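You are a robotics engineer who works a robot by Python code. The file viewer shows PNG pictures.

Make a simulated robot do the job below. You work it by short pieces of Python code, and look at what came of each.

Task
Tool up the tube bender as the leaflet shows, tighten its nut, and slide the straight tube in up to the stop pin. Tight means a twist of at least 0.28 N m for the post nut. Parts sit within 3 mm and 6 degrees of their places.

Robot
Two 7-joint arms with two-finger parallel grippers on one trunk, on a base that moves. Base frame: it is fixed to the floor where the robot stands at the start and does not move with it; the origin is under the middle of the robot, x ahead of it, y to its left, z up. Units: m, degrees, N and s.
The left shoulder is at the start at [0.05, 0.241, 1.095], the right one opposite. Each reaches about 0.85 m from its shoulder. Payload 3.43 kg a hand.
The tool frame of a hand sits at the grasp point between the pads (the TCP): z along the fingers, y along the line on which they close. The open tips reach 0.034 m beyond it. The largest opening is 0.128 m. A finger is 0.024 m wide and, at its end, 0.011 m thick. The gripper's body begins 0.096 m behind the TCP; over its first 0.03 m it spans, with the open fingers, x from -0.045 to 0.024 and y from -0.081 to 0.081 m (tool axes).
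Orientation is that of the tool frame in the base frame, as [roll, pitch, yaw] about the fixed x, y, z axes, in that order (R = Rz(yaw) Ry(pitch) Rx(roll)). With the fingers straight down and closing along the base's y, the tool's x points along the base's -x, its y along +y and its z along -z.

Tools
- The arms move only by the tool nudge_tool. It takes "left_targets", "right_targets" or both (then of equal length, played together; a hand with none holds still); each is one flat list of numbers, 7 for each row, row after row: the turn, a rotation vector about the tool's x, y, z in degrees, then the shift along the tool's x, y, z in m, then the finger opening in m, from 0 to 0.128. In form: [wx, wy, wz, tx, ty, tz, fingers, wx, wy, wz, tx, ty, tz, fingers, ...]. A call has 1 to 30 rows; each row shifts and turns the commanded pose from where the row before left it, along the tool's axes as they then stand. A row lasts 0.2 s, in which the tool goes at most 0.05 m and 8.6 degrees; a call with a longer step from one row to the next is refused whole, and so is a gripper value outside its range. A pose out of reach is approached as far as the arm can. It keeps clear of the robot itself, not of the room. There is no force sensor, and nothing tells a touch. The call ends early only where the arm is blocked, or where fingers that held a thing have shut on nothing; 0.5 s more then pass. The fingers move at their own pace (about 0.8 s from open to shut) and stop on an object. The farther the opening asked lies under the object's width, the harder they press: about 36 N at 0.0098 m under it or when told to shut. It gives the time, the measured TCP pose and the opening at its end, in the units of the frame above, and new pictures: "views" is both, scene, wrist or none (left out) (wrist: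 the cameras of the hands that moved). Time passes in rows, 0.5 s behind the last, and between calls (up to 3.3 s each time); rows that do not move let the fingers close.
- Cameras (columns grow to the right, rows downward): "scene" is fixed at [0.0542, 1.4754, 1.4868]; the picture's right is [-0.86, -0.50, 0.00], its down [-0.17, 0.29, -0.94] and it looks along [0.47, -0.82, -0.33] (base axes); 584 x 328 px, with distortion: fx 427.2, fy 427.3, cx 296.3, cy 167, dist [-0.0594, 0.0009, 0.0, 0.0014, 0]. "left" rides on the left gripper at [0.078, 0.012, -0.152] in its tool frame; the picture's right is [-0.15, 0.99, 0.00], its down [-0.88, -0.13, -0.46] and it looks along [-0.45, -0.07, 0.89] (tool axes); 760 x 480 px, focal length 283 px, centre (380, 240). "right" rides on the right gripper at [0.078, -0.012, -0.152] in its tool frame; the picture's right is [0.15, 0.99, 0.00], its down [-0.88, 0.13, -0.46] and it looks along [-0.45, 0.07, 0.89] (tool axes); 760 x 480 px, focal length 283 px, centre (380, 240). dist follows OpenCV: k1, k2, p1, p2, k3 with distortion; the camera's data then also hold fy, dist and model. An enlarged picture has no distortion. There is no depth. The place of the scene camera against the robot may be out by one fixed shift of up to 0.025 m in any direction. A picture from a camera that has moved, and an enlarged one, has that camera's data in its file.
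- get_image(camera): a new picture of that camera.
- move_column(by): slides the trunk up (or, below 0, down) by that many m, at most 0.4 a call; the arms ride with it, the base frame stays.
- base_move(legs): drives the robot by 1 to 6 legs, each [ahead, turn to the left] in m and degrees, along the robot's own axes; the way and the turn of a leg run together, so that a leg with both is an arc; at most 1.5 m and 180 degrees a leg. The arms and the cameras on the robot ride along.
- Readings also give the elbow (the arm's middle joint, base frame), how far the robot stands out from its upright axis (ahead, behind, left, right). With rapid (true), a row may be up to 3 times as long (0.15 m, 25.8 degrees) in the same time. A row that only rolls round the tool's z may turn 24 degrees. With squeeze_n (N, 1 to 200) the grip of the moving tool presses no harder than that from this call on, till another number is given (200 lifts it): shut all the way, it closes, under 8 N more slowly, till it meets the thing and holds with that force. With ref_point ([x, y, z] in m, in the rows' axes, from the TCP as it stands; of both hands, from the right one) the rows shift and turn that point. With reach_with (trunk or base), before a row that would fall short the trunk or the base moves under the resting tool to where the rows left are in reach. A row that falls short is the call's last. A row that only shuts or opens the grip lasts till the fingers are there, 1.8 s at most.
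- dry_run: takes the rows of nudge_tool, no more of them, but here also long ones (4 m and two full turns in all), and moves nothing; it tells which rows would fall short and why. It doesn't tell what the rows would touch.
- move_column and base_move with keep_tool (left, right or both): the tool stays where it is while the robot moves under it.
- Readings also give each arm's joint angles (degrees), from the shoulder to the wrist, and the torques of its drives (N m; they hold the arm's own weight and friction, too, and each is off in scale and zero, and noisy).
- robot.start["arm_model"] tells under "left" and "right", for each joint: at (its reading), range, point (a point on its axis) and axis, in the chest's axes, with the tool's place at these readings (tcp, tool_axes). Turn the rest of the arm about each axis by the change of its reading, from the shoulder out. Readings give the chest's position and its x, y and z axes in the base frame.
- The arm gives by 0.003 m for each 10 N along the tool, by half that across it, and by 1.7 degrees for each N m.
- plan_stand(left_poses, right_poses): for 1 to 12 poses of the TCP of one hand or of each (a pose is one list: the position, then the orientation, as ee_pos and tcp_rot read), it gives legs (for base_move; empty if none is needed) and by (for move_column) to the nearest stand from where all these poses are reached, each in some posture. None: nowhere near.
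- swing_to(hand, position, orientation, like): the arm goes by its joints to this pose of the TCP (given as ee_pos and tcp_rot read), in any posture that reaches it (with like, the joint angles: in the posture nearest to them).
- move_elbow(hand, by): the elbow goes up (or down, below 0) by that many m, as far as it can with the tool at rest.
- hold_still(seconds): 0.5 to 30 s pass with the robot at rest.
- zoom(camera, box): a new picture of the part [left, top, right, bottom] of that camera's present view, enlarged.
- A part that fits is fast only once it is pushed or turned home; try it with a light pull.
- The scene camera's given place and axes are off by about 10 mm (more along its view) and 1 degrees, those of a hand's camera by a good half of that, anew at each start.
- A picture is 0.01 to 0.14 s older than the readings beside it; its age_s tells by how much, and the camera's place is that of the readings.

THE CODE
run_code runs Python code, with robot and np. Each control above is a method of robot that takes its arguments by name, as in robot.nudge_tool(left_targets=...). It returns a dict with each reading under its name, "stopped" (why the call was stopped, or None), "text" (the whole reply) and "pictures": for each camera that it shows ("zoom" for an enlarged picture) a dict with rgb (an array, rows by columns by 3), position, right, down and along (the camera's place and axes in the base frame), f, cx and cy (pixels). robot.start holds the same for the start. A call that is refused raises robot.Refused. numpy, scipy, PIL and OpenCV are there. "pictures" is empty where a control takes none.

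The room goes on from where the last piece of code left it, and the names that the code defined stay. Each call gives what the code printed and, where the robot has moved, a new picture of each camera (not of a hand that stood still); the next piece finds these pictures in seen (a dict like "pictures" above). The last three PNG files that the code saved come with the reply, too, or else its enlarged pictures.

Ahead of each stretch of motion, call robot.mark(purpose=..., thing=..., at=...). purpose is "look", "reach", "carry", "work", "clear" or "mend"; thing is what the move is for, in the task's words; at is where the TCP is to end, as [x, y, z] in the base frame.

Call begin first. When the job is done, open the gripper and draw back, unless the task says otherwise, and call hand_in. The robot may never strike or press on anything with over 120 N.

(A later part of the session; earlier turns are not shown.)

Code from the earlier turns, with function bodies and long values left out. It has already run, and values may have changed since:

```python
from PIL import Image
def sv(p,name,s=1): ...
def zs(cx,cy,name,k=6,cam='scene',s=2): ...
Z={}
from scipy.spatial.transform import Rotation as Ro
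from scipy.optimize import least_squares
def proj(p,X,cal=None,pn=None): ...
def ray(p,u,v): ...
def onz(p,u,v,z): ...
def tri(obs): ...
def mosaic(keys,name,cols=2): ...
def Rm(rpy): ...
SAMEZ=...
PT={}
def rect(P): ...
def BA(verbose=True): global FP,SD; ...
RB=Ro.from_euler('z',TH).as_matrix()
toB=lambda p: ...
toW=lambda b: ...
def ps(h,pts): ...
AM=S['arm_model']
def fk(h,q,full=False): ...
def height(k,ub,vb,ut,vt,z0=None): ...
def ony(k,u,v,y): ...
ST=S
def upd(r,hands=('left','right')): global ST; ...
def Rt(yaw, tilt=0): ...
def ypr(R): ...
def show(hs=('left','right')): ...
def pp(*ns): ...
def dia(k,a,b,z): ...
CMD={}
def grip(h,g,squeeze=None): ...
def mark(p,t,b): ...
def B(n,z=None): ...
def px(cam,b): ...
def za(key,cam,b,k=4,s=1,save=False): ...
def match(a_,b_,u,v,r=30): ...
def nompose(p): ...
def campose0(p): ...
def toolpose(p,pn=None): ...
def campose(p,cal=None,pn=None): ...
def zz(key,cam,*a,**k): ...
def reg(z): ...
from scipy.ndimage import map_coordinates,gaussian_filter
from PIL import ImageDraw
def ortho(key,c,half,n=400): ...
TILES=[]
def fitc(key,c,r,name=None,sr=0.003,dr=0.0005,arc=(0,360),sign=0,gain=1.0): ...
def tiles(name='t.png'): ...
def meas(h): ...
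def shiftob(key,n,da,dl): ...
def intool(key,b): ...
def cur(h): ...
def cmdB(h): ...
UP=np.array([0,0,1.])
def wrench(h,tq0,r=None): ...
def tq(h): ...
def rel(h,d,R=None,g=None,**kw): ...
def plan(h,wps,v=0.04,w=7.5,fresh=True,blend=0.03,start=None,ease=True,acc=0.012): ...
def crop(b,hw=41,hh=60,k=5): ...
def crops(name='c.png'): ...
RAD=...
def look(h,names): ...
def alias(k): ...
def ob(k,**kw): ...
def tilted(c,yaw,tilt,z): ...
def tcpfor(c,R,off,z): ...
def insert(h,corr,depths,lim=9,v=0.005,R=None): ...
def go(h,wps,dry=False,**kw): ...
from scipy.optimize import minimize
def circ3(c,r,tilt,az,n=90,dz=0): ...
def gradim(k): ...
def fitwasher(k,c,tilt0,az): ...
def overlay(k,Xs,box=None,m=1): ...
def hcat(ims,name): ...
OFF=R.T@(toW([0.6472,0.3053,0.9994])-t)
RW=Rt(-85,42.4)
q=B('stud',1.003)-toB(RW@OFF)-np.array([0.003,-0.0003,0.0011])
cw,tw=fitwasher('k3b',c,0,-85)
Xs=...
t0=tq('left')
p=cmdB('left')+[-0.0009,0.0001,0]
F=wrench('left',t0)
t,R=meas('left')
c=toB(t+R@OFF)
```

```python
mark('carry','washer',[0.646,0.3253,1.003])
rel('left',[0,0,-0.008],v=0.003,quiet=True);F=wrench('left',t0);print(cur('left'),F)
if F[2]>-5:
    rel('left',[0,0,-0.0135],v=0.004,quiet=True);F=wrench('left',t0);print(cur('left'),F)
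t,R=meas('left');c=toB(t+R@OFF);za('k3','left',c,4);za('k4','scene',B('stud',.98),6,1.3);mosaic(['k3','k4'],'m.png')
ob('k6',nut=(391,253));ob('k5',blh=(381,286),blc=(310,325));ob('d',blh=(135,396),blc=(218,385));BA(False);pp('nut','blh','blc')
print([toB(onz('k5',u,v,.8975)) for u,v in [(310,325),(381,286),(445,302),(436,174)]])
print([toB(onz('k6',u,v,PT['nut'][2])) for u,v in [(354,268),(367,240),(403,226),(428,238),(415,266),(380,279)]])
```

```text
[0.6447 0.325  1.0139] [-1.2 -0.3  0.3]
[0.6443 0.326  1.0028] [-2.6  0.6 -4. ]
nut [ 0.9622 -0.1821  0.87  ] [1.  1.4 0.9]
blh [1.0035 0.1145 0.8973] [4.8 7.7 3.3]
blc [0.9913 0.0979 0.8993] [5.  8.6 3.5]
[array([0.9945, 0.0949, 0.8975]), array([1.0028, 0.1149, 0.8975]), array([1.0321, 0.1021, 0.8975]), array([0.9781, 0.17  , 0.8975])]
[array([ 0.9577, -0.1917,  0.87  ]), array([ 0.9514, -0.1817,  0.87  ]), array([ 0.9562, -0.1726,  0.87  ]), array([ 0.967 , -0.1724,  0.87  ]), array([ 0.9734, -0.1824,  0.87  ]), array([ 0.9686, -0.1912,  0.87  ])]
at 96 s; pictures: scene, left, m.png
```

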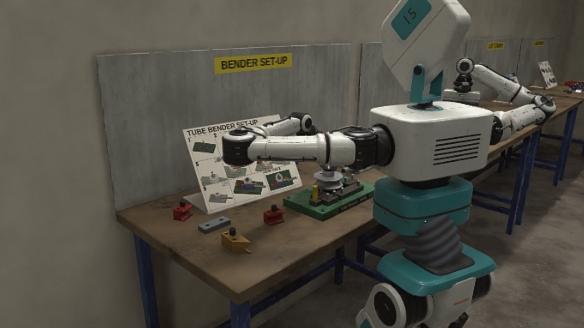

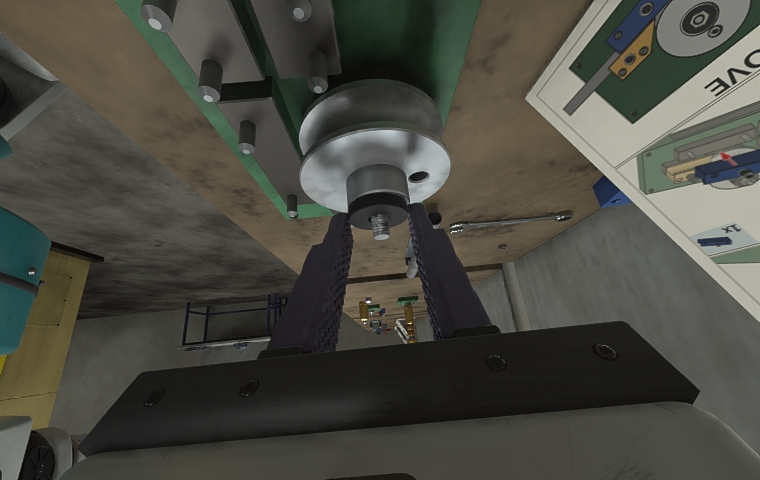

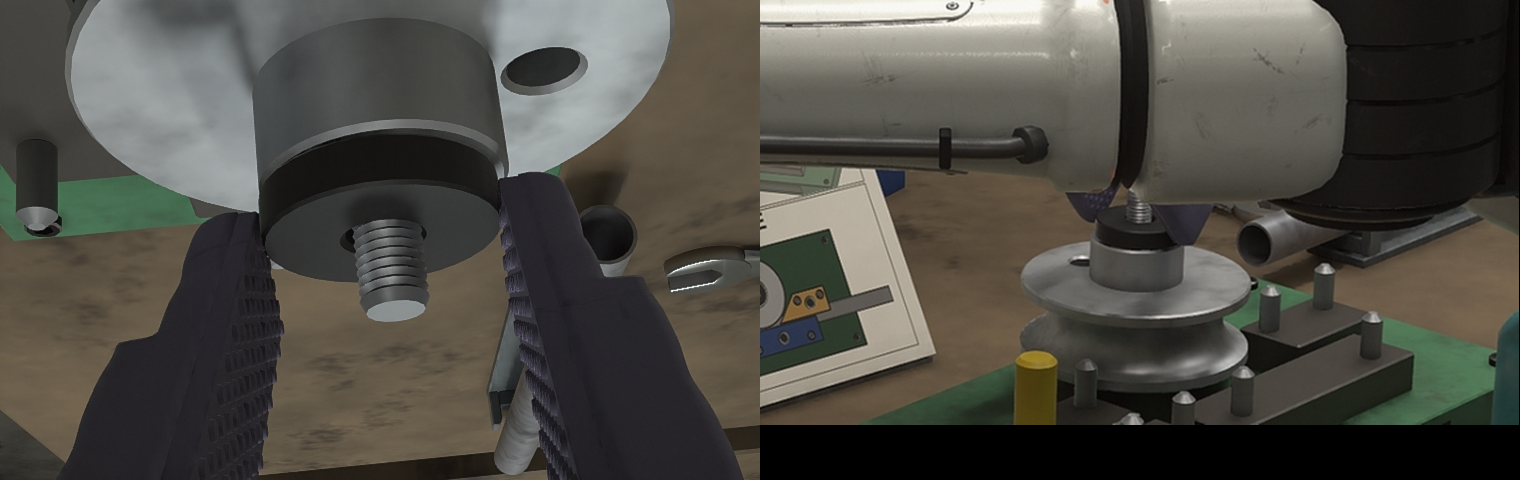

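```python
mark('clear','washer',[0.60,0.74,1.08])
rel('left',[0.001,-0.0002,0.0008],quiet=True);grip('left',0.058)
p=cmdB('left');go('left',[(p+UP*0.07,None,None),([0.60,0.74,1.08],Rt(-10),0.045)],fresh=False,blend=0.03)
def robf(X,x=0.2928,y=0.3005,h=45.5): return Ro.from_euler('z',-h,degrees=True).apply(X-[x,y,0])
for z in (0.76,0.79,0.82,0.85): print(z,[robf(onz('rb4',u,v,z)).round(3)[:2] for u,v in [(630,545),(760,530),(885,480),(395,320)]],[robf(onz('rb4',u,v,z-0.05)).round(3)[:2] for u,v in [(640,598),(770,580),(905,540),(381,342)]])
print('crate',toB(onz('k5',0,0,0)))
p_=dict(seen['left']);p_.update(cam='left',s=1,pid=Z['k3']['pid'],_T=Z['k3']['_T']);print(toB(onz(p_,105,265,0.0)),toB(onz(p_,50,245,0.0)))
za('k4','scene',B('stud',.98),6,2,True)
```

```text
gap 0.0583 [0.6461 0.3268 1.0013]
rows 17 err mm [ 1.3 -0.9 -3.3]
left B [0.6013 0.7391 1.0767] ytr [-9.7 -0.2 -0.2] gap 0.0462 q [87.0, 109.3, -57.0, 119.6, 107.2, -115.4, 24.2] tq [1.36, 0.14, 4.79, -1.16, -0.18, 0.01, 0.08] elb [0.368 0.873 1.18 ]
t 101.3 base [0.2221 0.3541] -19.53 chest 1.1654
0.76 [array([-0.02 ,  0.069]), array([-0.107,  0.074]), array([-0.221,  0.043]), array([-0.016, -0.228])] [array([-0.043,  0.056]), array([-0.133,  0.059]), array([-0.247,  0.041]), array([-0.037, -0.283])]
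0.79 [array([0.009, 0.108]), array([-0.074,  0.113]), array([-0.183,  0.084]), array([ 0.013, -0.176])] [array([-0.014,  0.093]), array([-0.102,  0.096]), array([-0.211,  0.079]), array([-0.009, -0.233])]
0.82 [array([0.038, 0.147]), array([-0.042,  0.152]), array([-0.146,  0.124]), array([ 0.043, -0.125])] [array([0.014, 0.13 ]), array([-0.07 ,  0.133]), array([-0.175,  0.117]), array([ 0.019, -0.183])]
0.85 [array([0.067, 0.186]), array([-0.009,  0.19 ]), array([-0.108,  0.164]), array([ 0.072, -0.073])] [array([0.042, 0.167]), array([-0.038,  0.17 ]), array([-0.139,  0.154]), array([ 0.047, -0.132])]
crate [ 1.5786 -0.7005  0.    ]
[-2.1931 -2.407   0.    ] [-2.0886 -1.781   0.    ]
at 101 s; pictures: scene, left, k4.png
```

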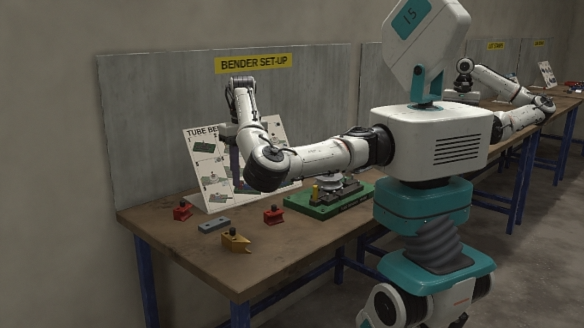

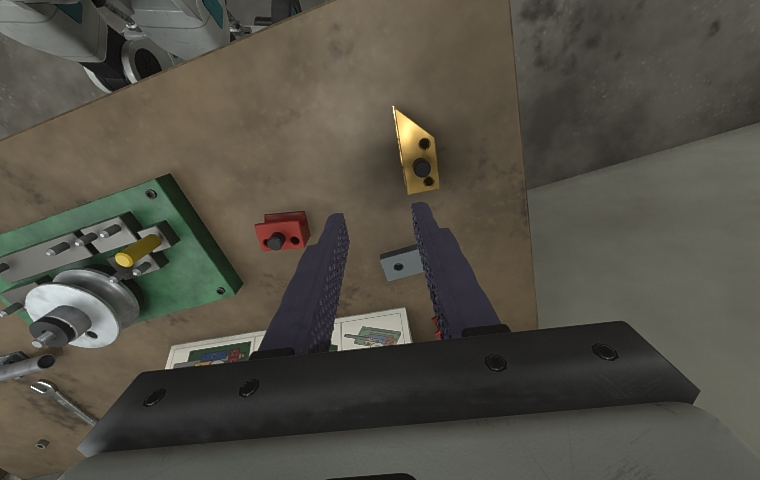

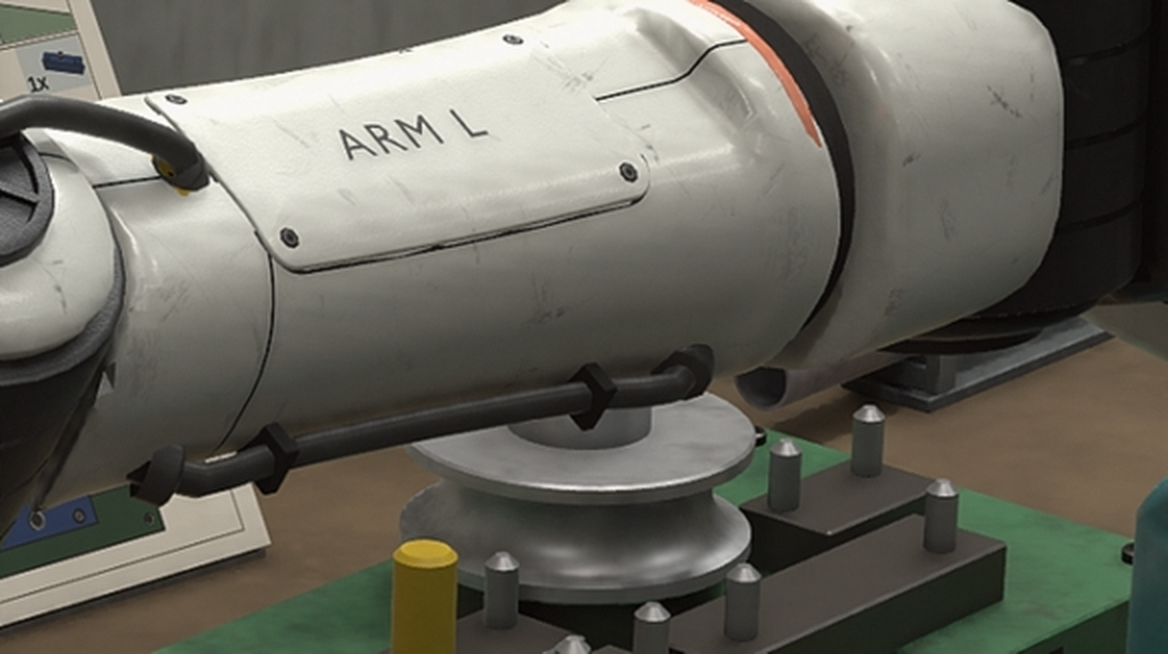

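```python
RAD.update({n:(0.00705,0) for n in ['whT','whB','r1hL','r1hR','r2hL','r2hR','blh','blh2']})
look('left',['wk','whT','whB','r1k','r1hL','fL','stud']);tiles();BA();pp('wk','whT','whB','r1k','r1hL','r1hR')
mark('reach','post nut',B('nut',0.897))
r=robot.base_move(legs=[[0,106.5],[-0.36,0]]);upd(r);CMD.clear();show()
```

```text
L51_wk wk [0.6068 0.787  0.9201] d [0.07 0.  ] r 7.46
L51_whT whT [0.586  0.7974 0.8983] d [ 0.2  -0.08] r 7.01
L51_whB whB [0.6295 0.7923 0.8983] d [ 0.07 -0.2 ] r 7.01
L51_r1k r1k [0.6405 0.5909 0.9201] d [0.2 0.6] r 7.48
L51_r1hL r1hL [0.6521 0.6068 0.8983] d [0.07 0.2 ] r 7.01
L51_fL fL [0.5641 0.4139 0.9321] d [0.33 0.8 ] r 2.05
L51_stud stud [0.6472 0.3098 0.9908] d [0.48 0.6 ] r 4.98
cost 51.2 n 293 FP [-0.0002  0.0009  0.0003]
scene [ 0.58 -0.41 -0.87] [-3.7 14.  -5.2] sd [0.04 0.04 0.04] [1.  1.1 0.9]
left [-0.35  0.54 -0.09] [-1.7 -5.1  1. ] sd [0.06 0.04 0.04] [0.2 0.4 0.4]
right [ 0.77 -0.15 -0.5 ] [ 4.7 -1.4  1.3] sd [0.07 0.05 0.04] [0.3 0.4 0.5]
[('g2@R2', 'r1k', array([1.3, 4.8])), ('fl1', 'fing', array([ 1.8, -5.3]))]
wk [0.6067 0.787  0.92  ] [0.4 0.3 0.5]
whT [0.5858 0.7974 0.8983] [0.4 0.3 0.5]
whB [0.6295 0.7924 0.8982] [0.4 0.4 0.5]
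r1k [0.6403 0.5904 0.92  ] [0.3 0.3 0.5]
r1hL [0.652  0.6066 0.8982] [0.3 0.4 0.5]
r1hR [0.644  0.5709 0.8982] [0.4 0.4 0.5]
left B [-0.2783  0.2963  1.0767] ytr [92.9 -0.  -0.2] gap 0.0462 q [87.0, 109.4, -57.0, 119.7, 107.2, -115.2, 24.2] tq [0.78, 0.2, 4.71, -1.57, -0.04, 0.03, 0.04] elb [-0.36   0.042  1.178]
right B [0.6126 0.2597 1.1011] ytr [31.8 -0.1  0.1] gap 0.0488 q [170.5, 84.7, -137.6, 119.9, 112.7, -115.0, 88.9] tq [4.12, -10.26, 4.57, -2.2, 0.02, 0.01, -0.06] elb [0.733 0.018 1.204]
t 108.1 base [0.1804 0.0108] 83.07 chest 1.1654
at 108 s; pictures: scene, right, left, t.png
```

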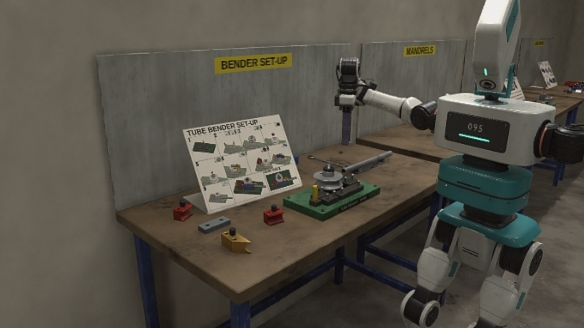

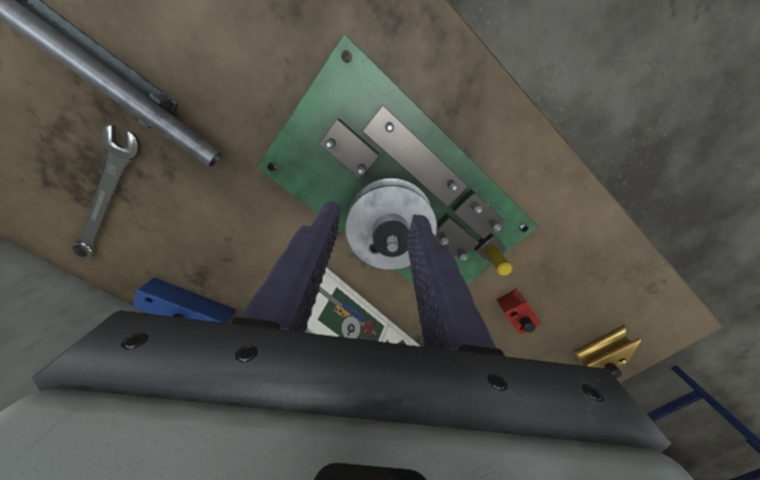

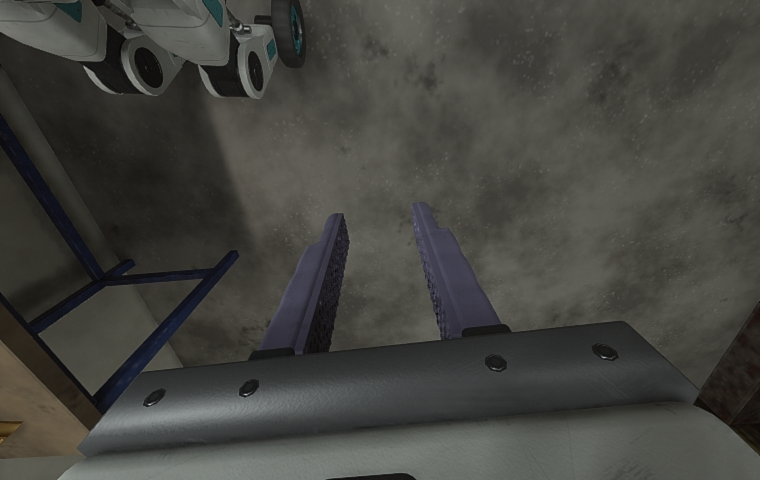

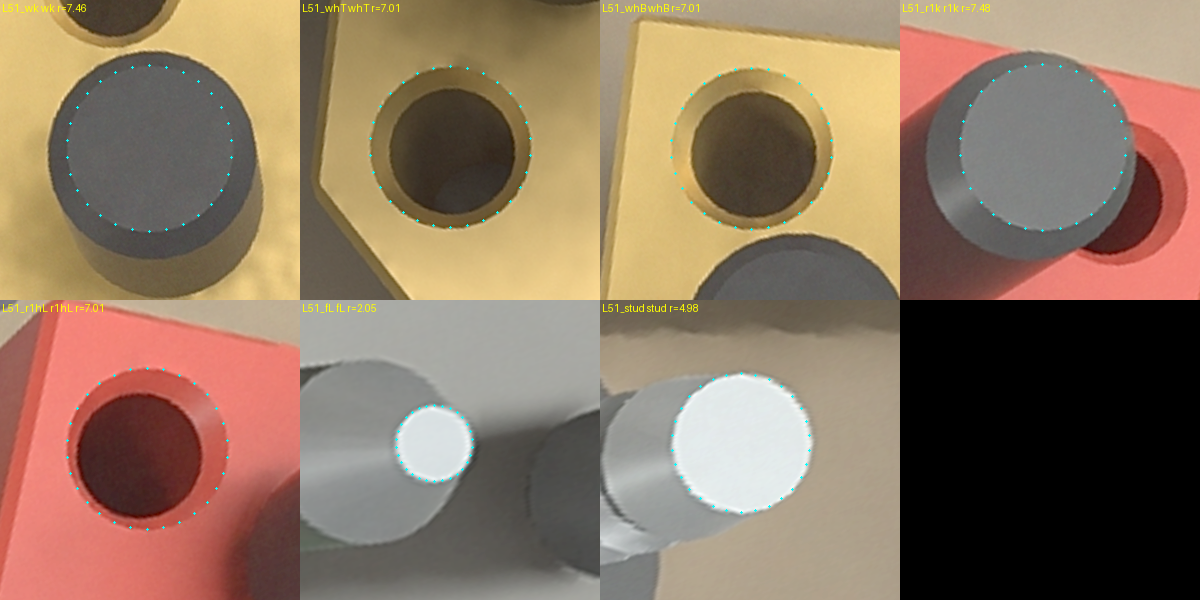

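```python
look('right',['bR','bL','wR','wL','stud']);za('n0','right',B('blh'),5);fitc('n0',B('blh',.8982),.00705,'blh',sr=.005,dr=.0002);tiles()
zz('n1','right',190,300,5,1,False);zz('n2','right',190,140,5,1,False)
print('wall',toB(onz('k6',600,365,.8617)))
SAMEZ[-2].append('blh');BA(False)
mark('reach','post nut',B('nut',0.897))
go('right',[([0.80,0.02,1.05],Rt(12),None),(B('nut',0.975),Rt(1.5),0.04),(B('nut',0.925),None,None,0.015)],blend=0.04)
za('n3','right',B('nut'),4);za('n4','scene',B('nut',.89),6,1.3);mosaic(['n1','n2','n3','n4'],'m.png')
```

```text
R52_bR bR [0.5639 0.2355 0.9321] d [0.   1.28] r 2.09
R52_bL bL [0.5638 0.335  0.932 ] d [0.  0.8] r 2.05
R52_wR wR [0.6196 0.1967 0.9321] d [-0.28  1.52] r 2.07
R52_wL wL [0.6197 0.2405 0.932 ] d [-0.2   1.28] r 2.07
R52_stud stud [0.6464 0.3102 0.9908] d [-0.4  1. ] r 5.02
n0 blh [0.9998 0.1183 0.8982] d [-4.12  4.12] r 6.96
wall [ 1.0774 -0.1874  0.8617]
Traceback (most recent call last):
  File "code56", line 7, in <module>
    go('right',[([0.80,0.02,1.05],Rt(12),None),(B('nut',0.975),Rt(1.5),0.04),(B('nut',0.925),None,None,0.015)],blend=0.04)
    ~~^^^^^^^^^^^^^^^^^^^^^^^^^^^^^^^^^^^^^^^^^^^^^^^^^^^^^^^^^^^^^^^^^^^^^^^^^^^^^^^^^^^^^^^^^^^^^^^^^^^^^^^^^^^^^^^^^^^^
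  File "code46", line 8, in go
    if 'every row is in reach' not in t: raise RuntimeError(t)
                                         ^^^^^^^^^^^^^^^^^^^^^
RuntimeError: right hand would fall short: row 1, 2, 3, 4, 5, 6, 7, 8, 9, 10, 11, 12, 13, 14, 15, 16, 17, 18 (row 1: joint 1, 6 at its end (1 is at the shoulder); short by 0.005 m and 0.0 degrees; another posture of the arm reaches the last pose; with reach_with the robot looks for a place from which the rows are in reach)
at 108 s; pictures: scene, t.png
```

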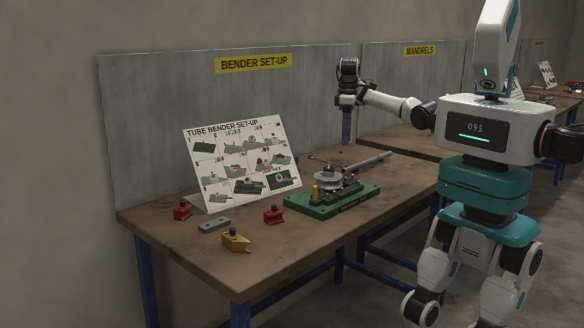

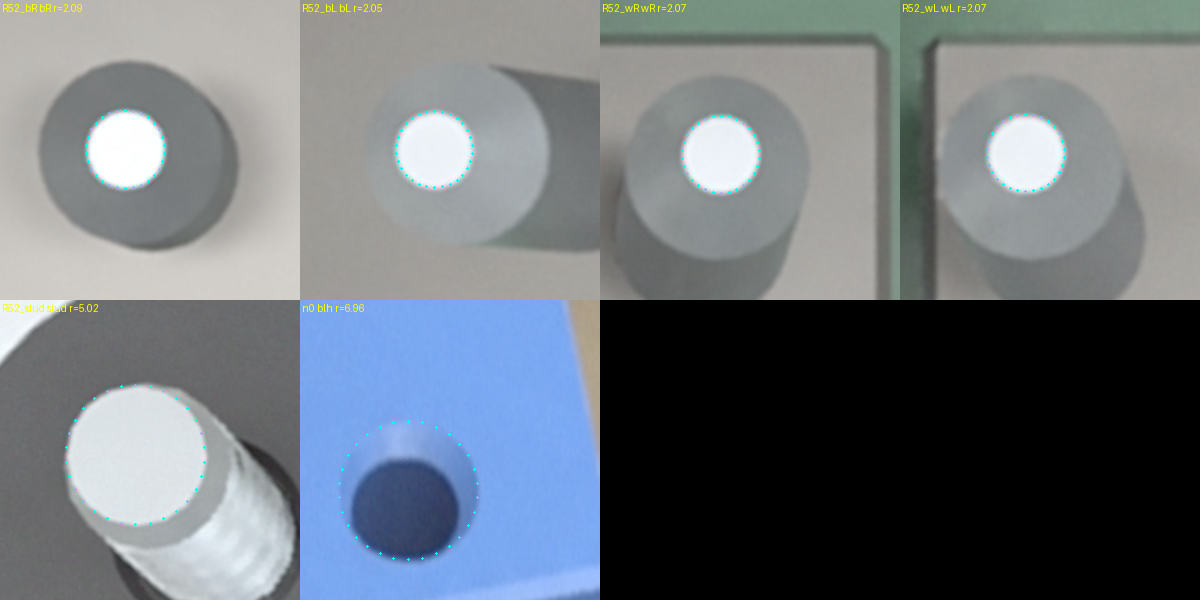

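```python
def chest(): return np.array(ST['chest position']),np.array(ST['chest axes']).T
def ik(h,b,R,q0,wq=0.002):
    c,A=chest();P=A.T@(toW(b)-c);T=A.T@R;lo,hi=np.array(AM[h]['range']).T
    def f(q):
        p,t=fk(h,q);return np.r_[(p-P)*100,Ro.from_matrix(T.T@t).as_rotvec()*30,(q-q0)*wq]
    s=least_squares(f,np.clip(q0,lo+3.1,hi-3.1),bounds=(lo+3,hi-3));return s.x,np.abs(s.fun[:6]).max()
def fkB(h,q):
    c,A=chest();P,T,pts,_=fk(h,q,True);return toB(A@P+c),ypr(A@T),toB(A@pts[3]+c)
for w1 in ([0.63,0.245,1.05],[0.68,0.26,1.04],[0.66,0.20,1.0],[0.72,0.2,0.99]):
    print(w1,end=' ');go('right',[(w1,None,None),([0.82,0.02,0.985],Rt(12),None),(B('nut',0.965),Rt(1.5),0.04),(B('nut',0.925),None,None,0.015)],blend=0.04,dry=True)
q0=np.array(ST['right_joint angles'])
for g in ([90,120,-90,40,90,-90,0],[120,115,-90,40,90,-90,0],[40,115,0,40,90,-90,0]):
    q,e=ik('right',B('nut',0.975),Rt(1.5),np.array(g,float));print(q.round(),round(e,4))
    for s_ in np.linspace(0,1,6): print('   ',*[x.round(3) for x in fkB('right',q0+(q-q0)*s_)])
```

```text
[0.63, 0.245, 1.05] 21 right hand would fall short: row 2, 3, 4, 5, 6, 7, 8, 9, 10, 11, 12, 13, 14, 15, 16, 17, 18 (row 2: joint 1, 6 at its end (1 is at the shoulder); short by 0.015 m and 0.0 degrees; another posture of the arm reaches the last pose; with reach_with the robot looks for a place from which the rows are in reach)
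[0.68, 0.26, 1.04] 21 right hand would fall short: row 2, 3, 4, 5, 6, 7, 8, 9, 10, 11, 12, 13, 14, 15, 16, 17, 18 (row 2: joint 1, 6 at its end (1 is at the shoulder); short by 0.017 m and 0.0 degrees; another posture of the arm reaches the last pose; with reach_with the robot looks for a place from which the rows are in reach)
[0.66, 0.2, 1.0] 21 right hand would fall short: row 2, 3, 4, 5, 6, 7, 8, 9, 10, 11, 12, 13, 14, 15, 16, 17, 18 (row 2: joint 1, 6 at its end (1 is at the shoulder); short by 0.018 m and 0.0 degrees; another posture of the arm reaches the last pose; with reach_with the robot looks for a place from which the rows are in reach)
[0.72, 0.2, 0.99] 21 right hand would fall short: row 1, 2, 3, 4, 5, 6, 7, 8, 9, 10, 11, 12, 13, 14, 15, 16, 17, 18 (row 1: joint 1, 6 at its end (1 is at the shoulder); short by 0.004 m and 0.0 degrees; another posture of the arm reaches the last pose; with reach_with the robot looks for a place from which the rows are in reach)
[ 84. 127. -82.  45.  91. -95.  -0.] 0.0002
    [0.613 0.259 1.102] [31.796 -0.076  0.044] [0.734 0.018 1.204]
    [0.667 0.288 1.064] [32.527 -9.925  9.964] [0.736 0.006 1.159]
    [0.753 0.267 1.005] [ 28.083 -14.714  16.456] [ 0.728 -0.029  1.127]
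    [0.85  0.175 0.944] [ 19.202 -14.518  16.755] [ 0.713 -0.078  1.118]
    [0.928 0.014 0.922] [ 9.025 -9.298 10.781] [ 0.69  -0.129  1.139]
    [ 0.962 -0.182  0.975] [ 1.5 -0.   0. ] [ 0.663 -0.167  1.187]
[ 91. 127. -77.  45.  80. -99.  -1.] 0.0003
    [0.613 0.259 1.102] [31.796 -0.076  0.044] [0.734 0.018 1.204]
    [0.677 0.29  1.075] [31.789 -6.683 10.142] [0.736 0.007 1.16 ]
    [0.771 0.269 1.025] [26.979 -9.577 15.969] [ 0.729 -0.026  1.127]
    [0.871 0.176 0.968] [18.564 -9.217 15.768] [ 0.714 -0.072  1.115]
    [0.943 0.015 0.941] [ 9.175 -5.786  9.891] [ 0.693 -0.123  1.128]
    [ 0.962 -0.182  0.975] [ 1.5 -0.   0. ] [ 0.665 -0.166  1.167]
[ 87. 127. -80.  45.  86. -97.  -1.] 0.0008
    [0.613 0.259 1.102] [31.796 -0.076  0.044] [0.734 0.018 1.204]
    [0.672 0.289 1.07 ] [32.169 -8.395 10.043] [0.736 0.006 1.159]
    [0.762 0.268 1.014] [ 27.561 -12.289  16.207] [ 0.729 -0.027  1.127]
    [0.86  0.176 0.955] [ 18.924 -12.016  16.274] [ 0.713 -0.075  1.117]
    [0.935 0.015 0.931] [ 9.133 -7.644 10.359] [ 0.691 -0.126  1.134]
    [ 0.962 -0.182  0.975] [ 1.5   -0.001  0.   ] [ 0.664 -0.167  1.177]
at 108 s; pictures: scene
```

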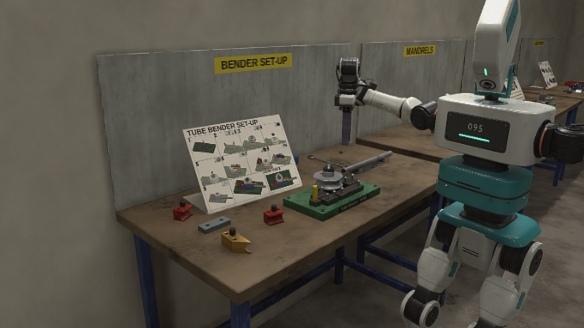

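```python
for b,g in [([0.72,0.10,1.05],[100,120,-80,105,100,-105,50]),([0.74,0.14,1.04],[110,110,-85,105,100,-105,55]),([0.70,0.16,1.04],[110,110,-85,105,100,-105,55]),([0.80,0.03,1.04],[100,120,-80,90,100,-105,40]),([0.70,0.16,1.06],[70,115,-50,105,100,-105,55])]:
    q,e=ik('right',b,Rt(20),np.array(g,float));print(b,q.round(),round(e,4))
    for s_ in np.linspace(0.2,1,5): print('   ',*[x.round(3) for x in fkB('right',q0+(q-q0)*s_)])
for yw in (275,120): print(ik('right',B('stud',1.025),Rt(yw),np.array([110,50,-90,105,100,-105,110-yw],float)))
```

```text
[0.72, 0.1, 1.05] [  92.  128.  -65.  123.  104. -112.   62.] 0.0003
    [0.613 0.255 1.073] [34.949 -5.112  4.797] [0.736 0.006 1.16 ]
    [0.627 0.236 1.048] [34.186 -8.145  8.424] [ 0.729 -0.028  1.127]
    [0.654 0.202 1.031] [30.243 -8.625  9.239] [ 0.713 -0.076  1.115]
    [0.687 0.155 1.029] [24.706 -5.99   6.437] [ 0.69  -0.127  1.129]
    [0.72 0.1  1.05] [20. -0.  0.] [ 0.661 -0.171  1.169]
[0.74, 0.14, 1.04] [  95.  119.  -71.  118.   99. -112.   63.] 0.0004
    [0.619 0.26  1.077] [33.859 -3.859  3.693] [0.736 0.01  1.168]
    [0.637 0.249 1.053] [32.846 -6.251  6.363] [ 0.732 -0.015  1.14 ]
    [0.665 0.224 1.035] [29.349 -6.719  6.927] [ 0.723 -0.052  1.127]
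    [0.702 0.187 1.029] [24.506 -4.741  4.817] [ 0.708 -0.094  1.134]
    [0.74 0.14 1.04] [20.     0.     0.001] [ 0.689 -0.133  1.161]
[0.7, 0.16, 1.04] [  96.  116.  -71.  124.  102. -112.   74.] 0.0004
    [0.613 0.258 1.078] [33.414 -3.374  3.01 ] [0.736 0.011 1.171]
    [0.623 0.247 1.057] [32.292 -5.53   5.198] [ 0.733 -0.01   1.146]
    [0.643 0.226 1.041] [28.959 -6.005  5.674] [ 0.726 -0.043  1.133]
    [0.67  0.196 1.034] [24.386 -4.278  3.952] [ 0.714 -0.081  1.137]
    [0.7  0.16 1.04] [20.    -0.     0.001] [ 0.698 -0.117  1.16 ]
[0.8, 0.03, 1.04] [  93.  134.  -70.  108.   95. -112.   38.] 0.0002
    [0.628 0.26  1.07 ] [35.81  -5.666  6.248] [0.735 0.003 1.153]
    [0.66  0.24  1.037] [35.33  -8.728 10.891] [ 0.725 -0.036  1.116]
    [0.706 0.194 1.013] [31.146 -8.994 11.878] [ 0.705 -0.09   1.102]
    [0.756 0.12  1.008] [25.113 -6.106  8.244] [ 0.675 -0.148  1.118]
    [0.8  0.03 1.04] [20. -0.  0.] [ 0.637 -0.195  1.162]
[0.7, 0.16, 1.06] [  72.  121.  -52.  122.  110. -103.   71.] 0.0003
    [0.606 0.259 1.072] [33.901 -6.084  4.741] [0.736 0.009 1.167]
    [0.615 0.245 1.048] [32.096 -9.897  8.161] [ 0.731 -0.022  1.143]
    [0.638 0.22  1.035] [ 27.516 -10.469   8.687] [ 0.72  -0.065  1.142]
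    [0.669 0.188 1.038] [22.441 -7.081  5.868] [ 0.704 -0.106  1.17 ]
    [0.7  0.16 1.06] [20. -0. -0.] [ 0.684 -0.131  1.222]
(array([ 108.8516,   86.2183,  -91.2719,  113.9092,   98.4565, -105.4953, -162.9179]), np.float64(0.00031043719867507313))
(array([ 108.852 ,   86.2182,  -91.2715,  113.9158,   98.4587, -105.4951,   -7.9109]), np.float64(0.00031049315608600025))
at 108 s; pictures: none, as the robot has not moved
```

```python
def rpy(R): return [float(x) for x in Ro.from_matrix(R).as_euler('xyz',degrees=True)]
b=[0.73,0.11,1.05];q,e=ik('right',b,Rt(20),np.array([75,128,-52,123,112,-104,60.]));print(q.round(),[fkB('right',q0+(q-q0)*s_)[0].round(3) for s_ in (.25,.5,.75)])
r=robot.swing_to(hand='right',position=[float(x) for x in toW(b)],orientation=rpy(Rt(20)),like=[float(x) for x in q]);upd(r);CMD.pop('right',None);show(['right'])
go('right',[(B('nut',0.975),Rt(1.5),0.04),(B('nut',0.925),None,None,0.015)],blend=0.025)
za('n3','right',B('nut'),4);za('n4','scene',B('nut',.89),6,1.3);mosaic(['n1','n2','n3','n4'],'m.png')
```

```text
[  75.  130.  -60.  121.  108. -101.   58.] [array([0.609, 0.255, 1.056]), array([0.634, 0.224, 1.022]), array([0.68 , 0.169, 1.015])]
right B [0.7305 0.109  1.0504] ytr [20.2 -0.1  0.2] gap 0.0488 q [72.7, 131.4, -58.9, 120.8, 109.3, -99.1, 57.3] tq [-1.65, 3.5, 5.25, -2.12, 0.02, 0.0, -0.04] elb [ 0.647 -0.175  1.231]
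t 111.9 base [0.1804 0.0103] 83.07 chest 1.1659
rows 16 err mm [-0.5 -0.4  1.8]
right B [ 0.9617 -0.1823  0.9268] ytr [ 1.5  0.1 -0.5] gap 0.0393 q [87.2, 128.0, -92.3, 46.9, 93.9, -87.7, 0.6] tq [-7.03, 1.27, 4.49, -0.67, 0.01, 0.03, -0.07] elb [ 0.663 -0.173  1.169]
t 115.6 base [0.1804 0.0103] 83.07 chest 1.1656
at 116 s; pictures: scene, right, m.png
```

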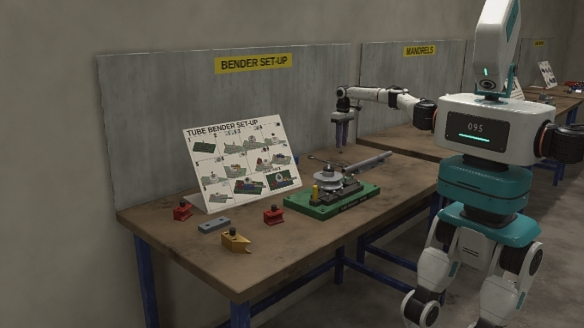

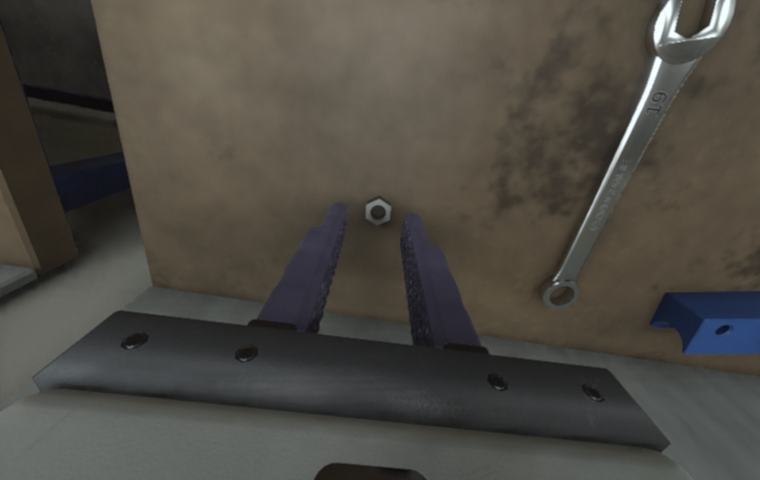

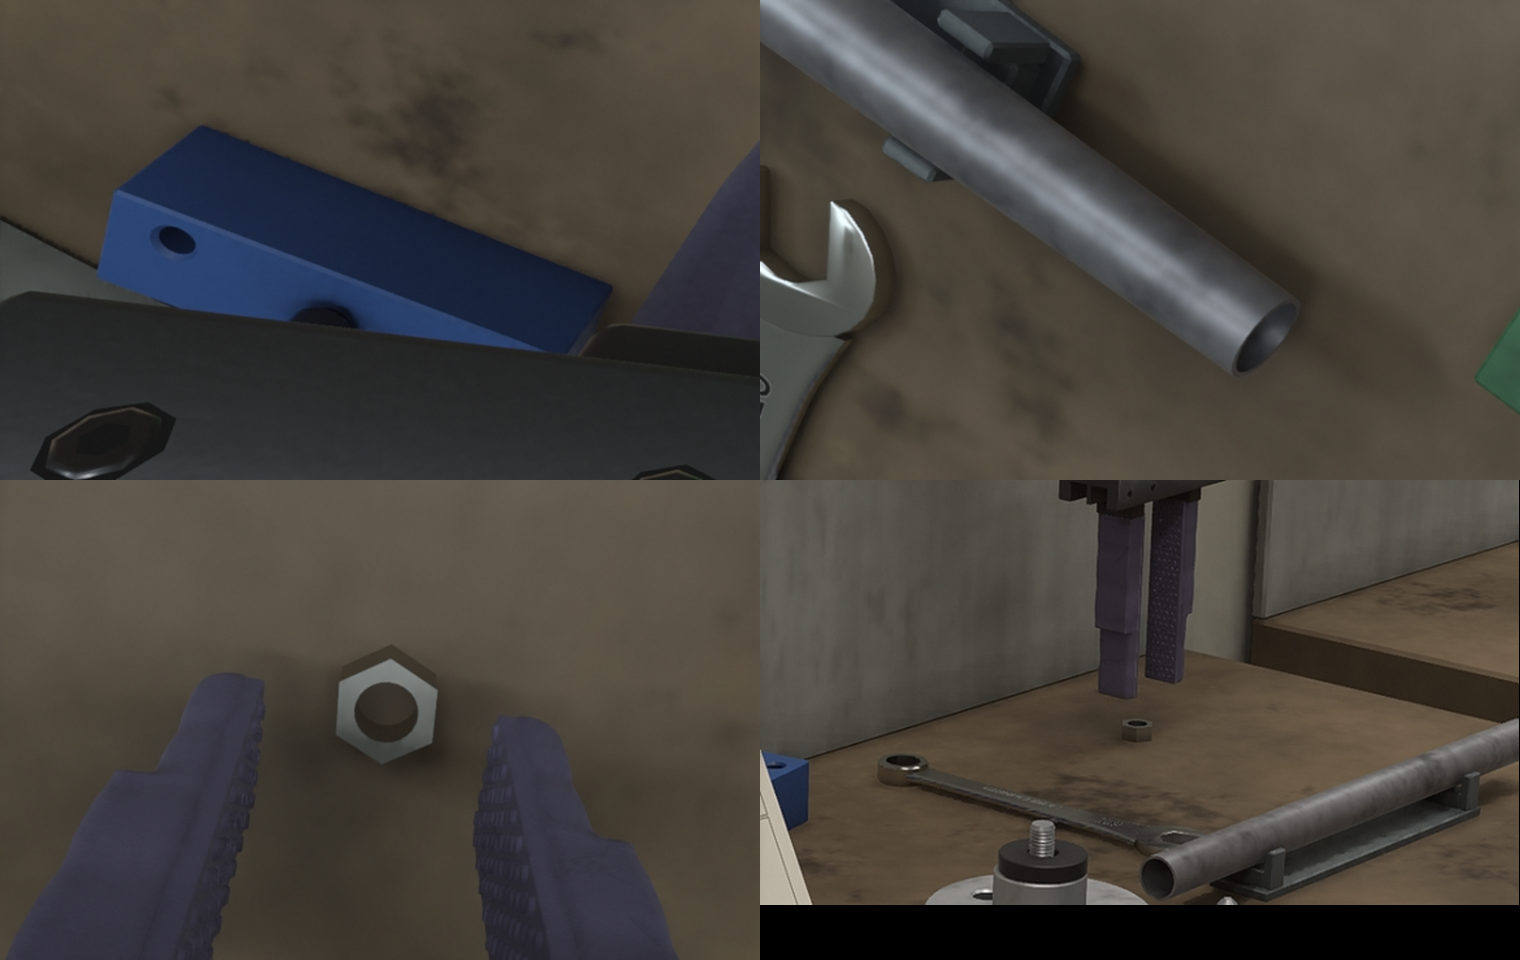

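```python
za('n3','right',B('nut'),6);fitc('n3',B('nut'),0.006,'nut');za('n5','right',B('blh'),6);fitc('n5',B('blh'),.007,'blh',dr=.0002);TILES.clear()
za('n4','scene',B('nut',.89),6,1);u,v=proj(Z['n4'],PT['nut']);BA();pp('nut','blh');t,R=meas('right');print(cur('right'),ypr(R))
def hexpts(c,yaw,dz=0,n=4,r=0.019/np.sqrt(3)):
    V=np.array([[r*np.cos(a),r*np.sin(a),dz] for a in np.radians(yaw+60*np.arange(7))]);return (np.array(c)+np.vstack([V[i]+(V[i+1]-V[i])*k/n for i in range(6) for k in range(n)]))@RB.T
def fithex(k,c,yaw0=None):
    G=gradim(k)
    def f(x):
        cc=c+[x[0]/1000,x[1]/1000,0];uv=proj(Z[k],np.vstack([hexpts(cc,x[2],0,15,x[3]/np.sqrt(3)/1000),circ3(cc,0.006*x[3]/19,0,0,50)]))/Z[k]['s']-0.5;return -map_coordinates(G,[uv[:,1],uv[:,0]],order=1).mean()
    c=np.array(c);g=[[a,b,y,19] for a in np.arange(-2,2.1,.4) for b in np.arange(-2,2.1,.4) for y in (np.arange(0,60,3.) if yaw0 is None else yaw0+np.arange(-30,30,3.))];x0=np.array(min(g,key=f))
    x=minimize(f,x0,method='Nelder-Mead',options=dict(initial_simplex=x0+np.vstack([np.zeros(4),np.diag([.2,.2,1.5,.2])]))).x
    return c+[x[0]/1000,x[1]/1000,0],round(x[2],1),round(x[3],2)
cn,yn,af=fithex('n3',B('nut'),0);print(cn,yn,af,intool('n3',cn))
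g=ST['right_finger_gap'];FT=np.array([t+R@[sx*.012,sy*(g/2+e),.034] for sx in(-1,1) for sy in (-1,1) for e in (0.001,.011)])
Xs=[hexpts(cn,yn),hexpts(cn,yn,-0.0108),FT]
hcat([overlay('n3',Xs,[230,90,530,390],2),overlay('n4',Xs,[u-45,v-60,u+45,v+26],7)],'m.png')
```

```text
n3 nut [ 0.9605 -0.1809  0.87  ] d [-1.72  1.  ] r 6.22
n5 blh [0.9994 0.1155 0.8984] d [-1.52 -1.72] r 6.98
cost 57.3 n 310 FP [-0.0001  0.001   0.0003]
scene [ 0.58 -0.39 -0.88] [-4.1 13.9 -5. ] sd [0.03 0.03 0.04] [0.9 1.  0.9]
left [-0.34  0.52 -0.1 ] [-1.7 -5.1  1. ] sd [0.05 0.04 0.04] [0.2 0.4 0.4]
right [ 0.8  -0.14 -0.5 ] [ 4.6 -1.3  1. ] sd [0.06 0.05 0.04] [0.3 0.4 0.5]
[('g2@R2', 'r1k', array([1.3, 4.7])), ('fl1', 'fing', array([ 1.7, -4.9]))]
nut [ 0.9608 -0.1808  0.8705] [0.5 0.5 0.7]
blh [1.0005 0.1171 0.8982] [0.5 0.5 0.5]
[ 0.9614 -0.1825  0.9275] [ 1.5138  0.1186 -0.456 ]
[ 0.9608 -0.1808  0.8705] 5.4 19.2 [0.0006 0.0022 0.057 ]
at 116 s; pictures: m.png
```

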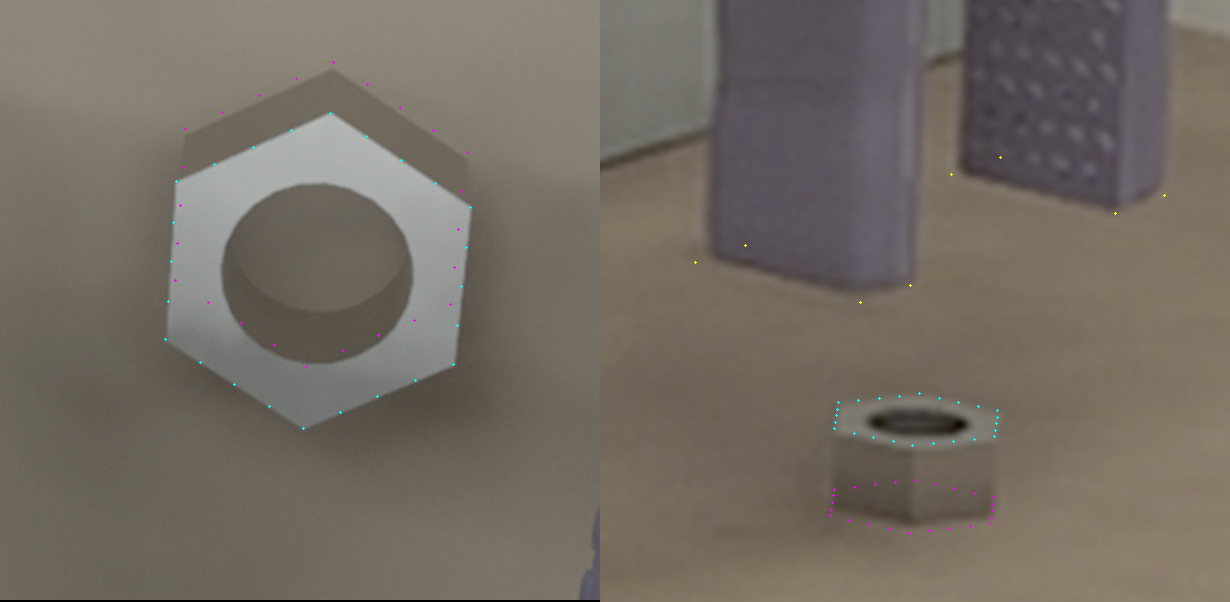

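```python
go('right',[([0.9606,-0.1808,0.912],Rt(5.4),0.032),([0.9606,-0.1808,0.8974],None,0.028)],v=0.008,blend=0.005)
za('n3','right',B('nut'),6);za('n4','scene',B('nut',.89),6,1);cn,yn,af=fithex('n3',B('nut',.871),0);print(cn,yn,af,intool('n3',cn),cur('right'))
def ftips(h):
    t,R=meas(h);g=ST[h+'_finger_gap'];return np.array([t+R@[sx*.012,sy*(g/2+e),.034] for sx in(-1,1) for sy in (-1,1) for e in (0.001,.011)])
Xs=[hexpts(cn,yn),hexpts(cn,yn,-0.0095),ftips('right')]
hcat([overlay('n3',Xs,[130,90,630,390],1.5),overlay('n4',Xs,[u-45,v-30,u+45,v+26],7)],'m.png')
```

```text
rows 5 err mm [-0.   0.1 -1.9]
right B [ 0.9606 -0.1807  0.8955] ytr [5.4 0.2 0.2] gap 0.0279 q [92.0, 128.0, -97.2, 46.9, 93.2, -85.0, -3.4] tq [-6.42, -1.19, 4.39, -0.82, 0.03, 0.09, -0.1] elb [ 0.662 -0.169  1.156]
t 117.1 base [0.1804 0.0103] 83.07 chest 1.1656
[ 0.9609 -0.1808  0.871 ] 5.7 19.14 [-0.0002 -0.0009  0.0251] [ 0.9605 -0.18    0.8961]
at 117 s; pictures: scene, right, m.png
```

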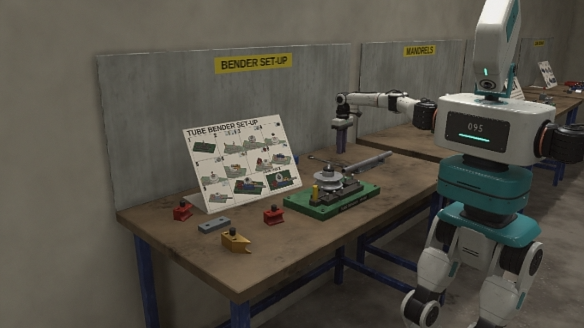

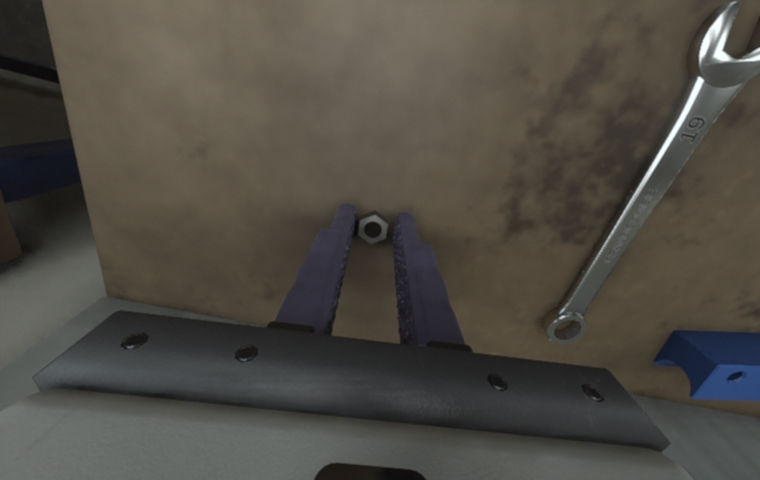

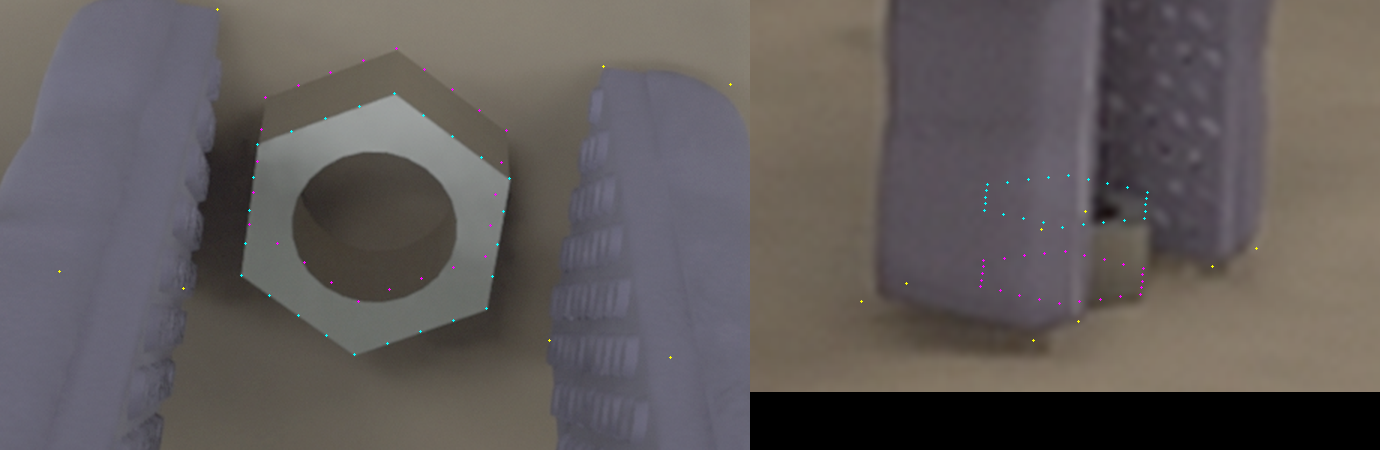

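```python
grip('right',0)
za('n3','right',B('nut'),6);cn,yn,af=fithex('n3',B('nut',.8703),0);OFF=intool('n3',cn);print(cn,yn,af,OFF)
p=cmdB('right')
def nutpath(yw): return [(p+[-0.003,0.003,0.05],Rt(15),None),([0.85,-0.03,1.02],Rt(100),None),([0.72,0.18,1.055],Rt(190),None),(B('stud',1.055),Rt(yw-10),None),(B('stud',1.033),Rt(yw),None,0.012)]
def dry_long(h,w,**kw):
    rows,poses=plan(h,w,**kw);p0,R_=CMD[h] if not kw.get('fresh',True) else meas(h);out=[]
    for j in np.unique(np.linspace(0,len(rows)-1,min(30,len(rows))).round().astype(int)):
        p,R=poses[j];out+=list(np.degrees(Ro.from_matrix(R_.T@R).as_rotvec()))+list(R_.T@(p-p0))+[rows[j][6]];p0,R_=p,R
    r=robot.dry_run(**{h+'_targets':[float(x) for x in out]});print(len(rows),r['text']);return r
for yw in (260,270,275,280): r=dry_long('right',nutpath(yw),fresh=False,w=8.4,blend=0.03)
print(r.keys())
```

```text
gap 0.0182 [ 0.9606 -0.1806  0.8955]
[ 0.9611 -0.1798  0.8703] 5.7 19.25 [-0.0005  0.      0.0257]
Traceback (most recent call last):
  File "code62", line 11, in <module>
    for yw in (260,270,275,280): r=dry_long('right',nutpath(yw),fresh=False,w=8.4,blend=0.03)
                                   ~~~~~~~~^^^^^^^^^^^^^^^^^^^^^^^^^^^^^^^^^^^^^^^^^^^^^^^^^^
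TypeError: dry_long() got multiple values for argument 'w'
at 118 s; pictures: scene, right, 383_zoom.png
```

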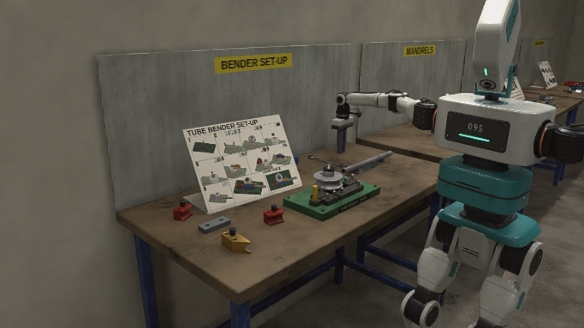

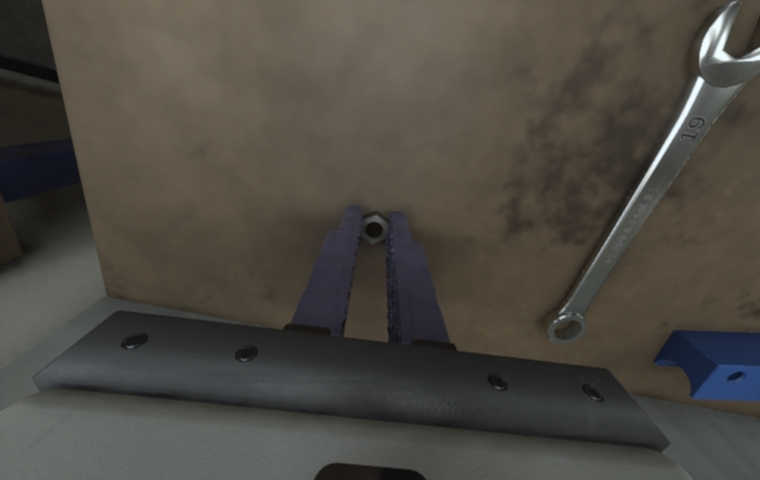

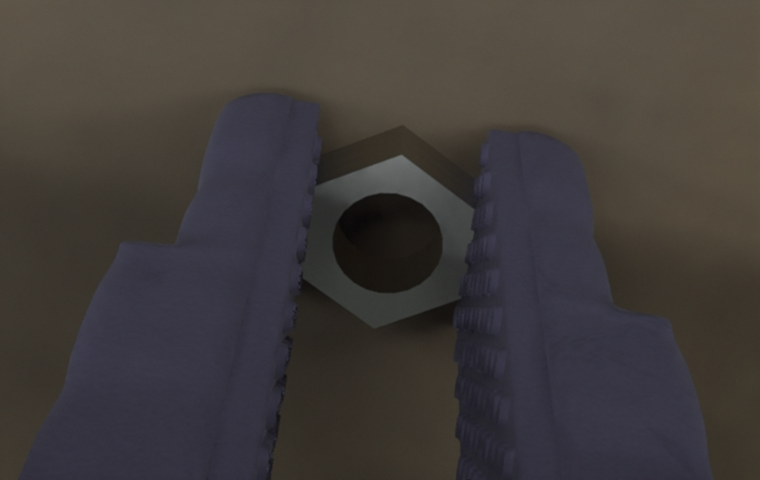

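```python
def dry_long(h,wps,**kw):
    rows,poses=plan(h,wps,**kw);p0,R_=CMD[h] if not kw.get('fresh',True) else meas(h);out=[]
    for j in np.unique(np.linspace(0,len(rows)-1,min(30,len(rows))).round().astype(int)):
        p,R=poses[j];out+=list(np.degrees(Ro.from_matrix(R_.T@R).as_rotvec()))+list(R_.T@(p-p0))+[rows[j][6]];p0,R_=p,R
    r=robot.dry_run(**{h+'_targets':[float(x) for x in out]});print(len(rows),r['text']);return r
for yw in (255,265,270,275,280): r=dry_long('right',nutpath(yw),fresh=False,w=8.4,blend=0.03)
print(r.keys())
```

```text
34 every row is in reach
35 every row is in reach
35 every row is in reach
36 every row is in reach
37 every row is in reach
dict_keys(['stopped', 'text', 'every row is in reach', 'pictures'])
at 118 s; pictures: scene
```

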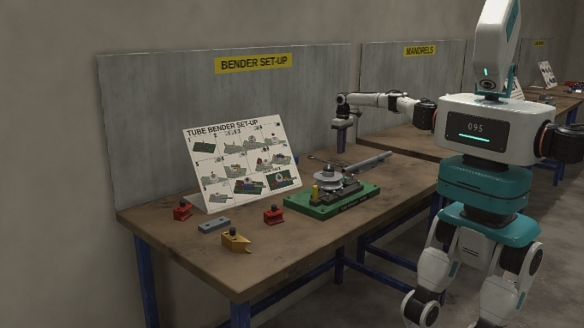

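```python
mark('carry','post nut',B('stud',1.026))
go('right',nutpath(258),fresh=False,w=8.4,blend=0.03);print([l for l in ST['text'].split('\n') if 'allow' in l])
za('n3','right',B('stud'),4,1);za('n4','scene',B('stud',.99),6,1.3);mosaic(['n3','n4'],'m.png')
```

```text
rows 34 err mm [1.6 1.3 0.1]
right B [0.6482 0.3106 1.0331] ytr [-102.2   -0.3   -0.1] gap 0.0182 q [61.9, 83.7, -39.6, 113.2, 96.4, -111.6, -144.9] tq [5.51, 5.05, 5.41, -0.61, 0.01, 0.17, -0.06] elb [0.736 0.043 1.155]
t 125.0 base [0.1804 0.0103] 83.07 chest 1.1649
["right joints allow a turn about the tool's z of: [310.0, -20.0]"]
at 125 s; pictures: scene, right, m.png
```

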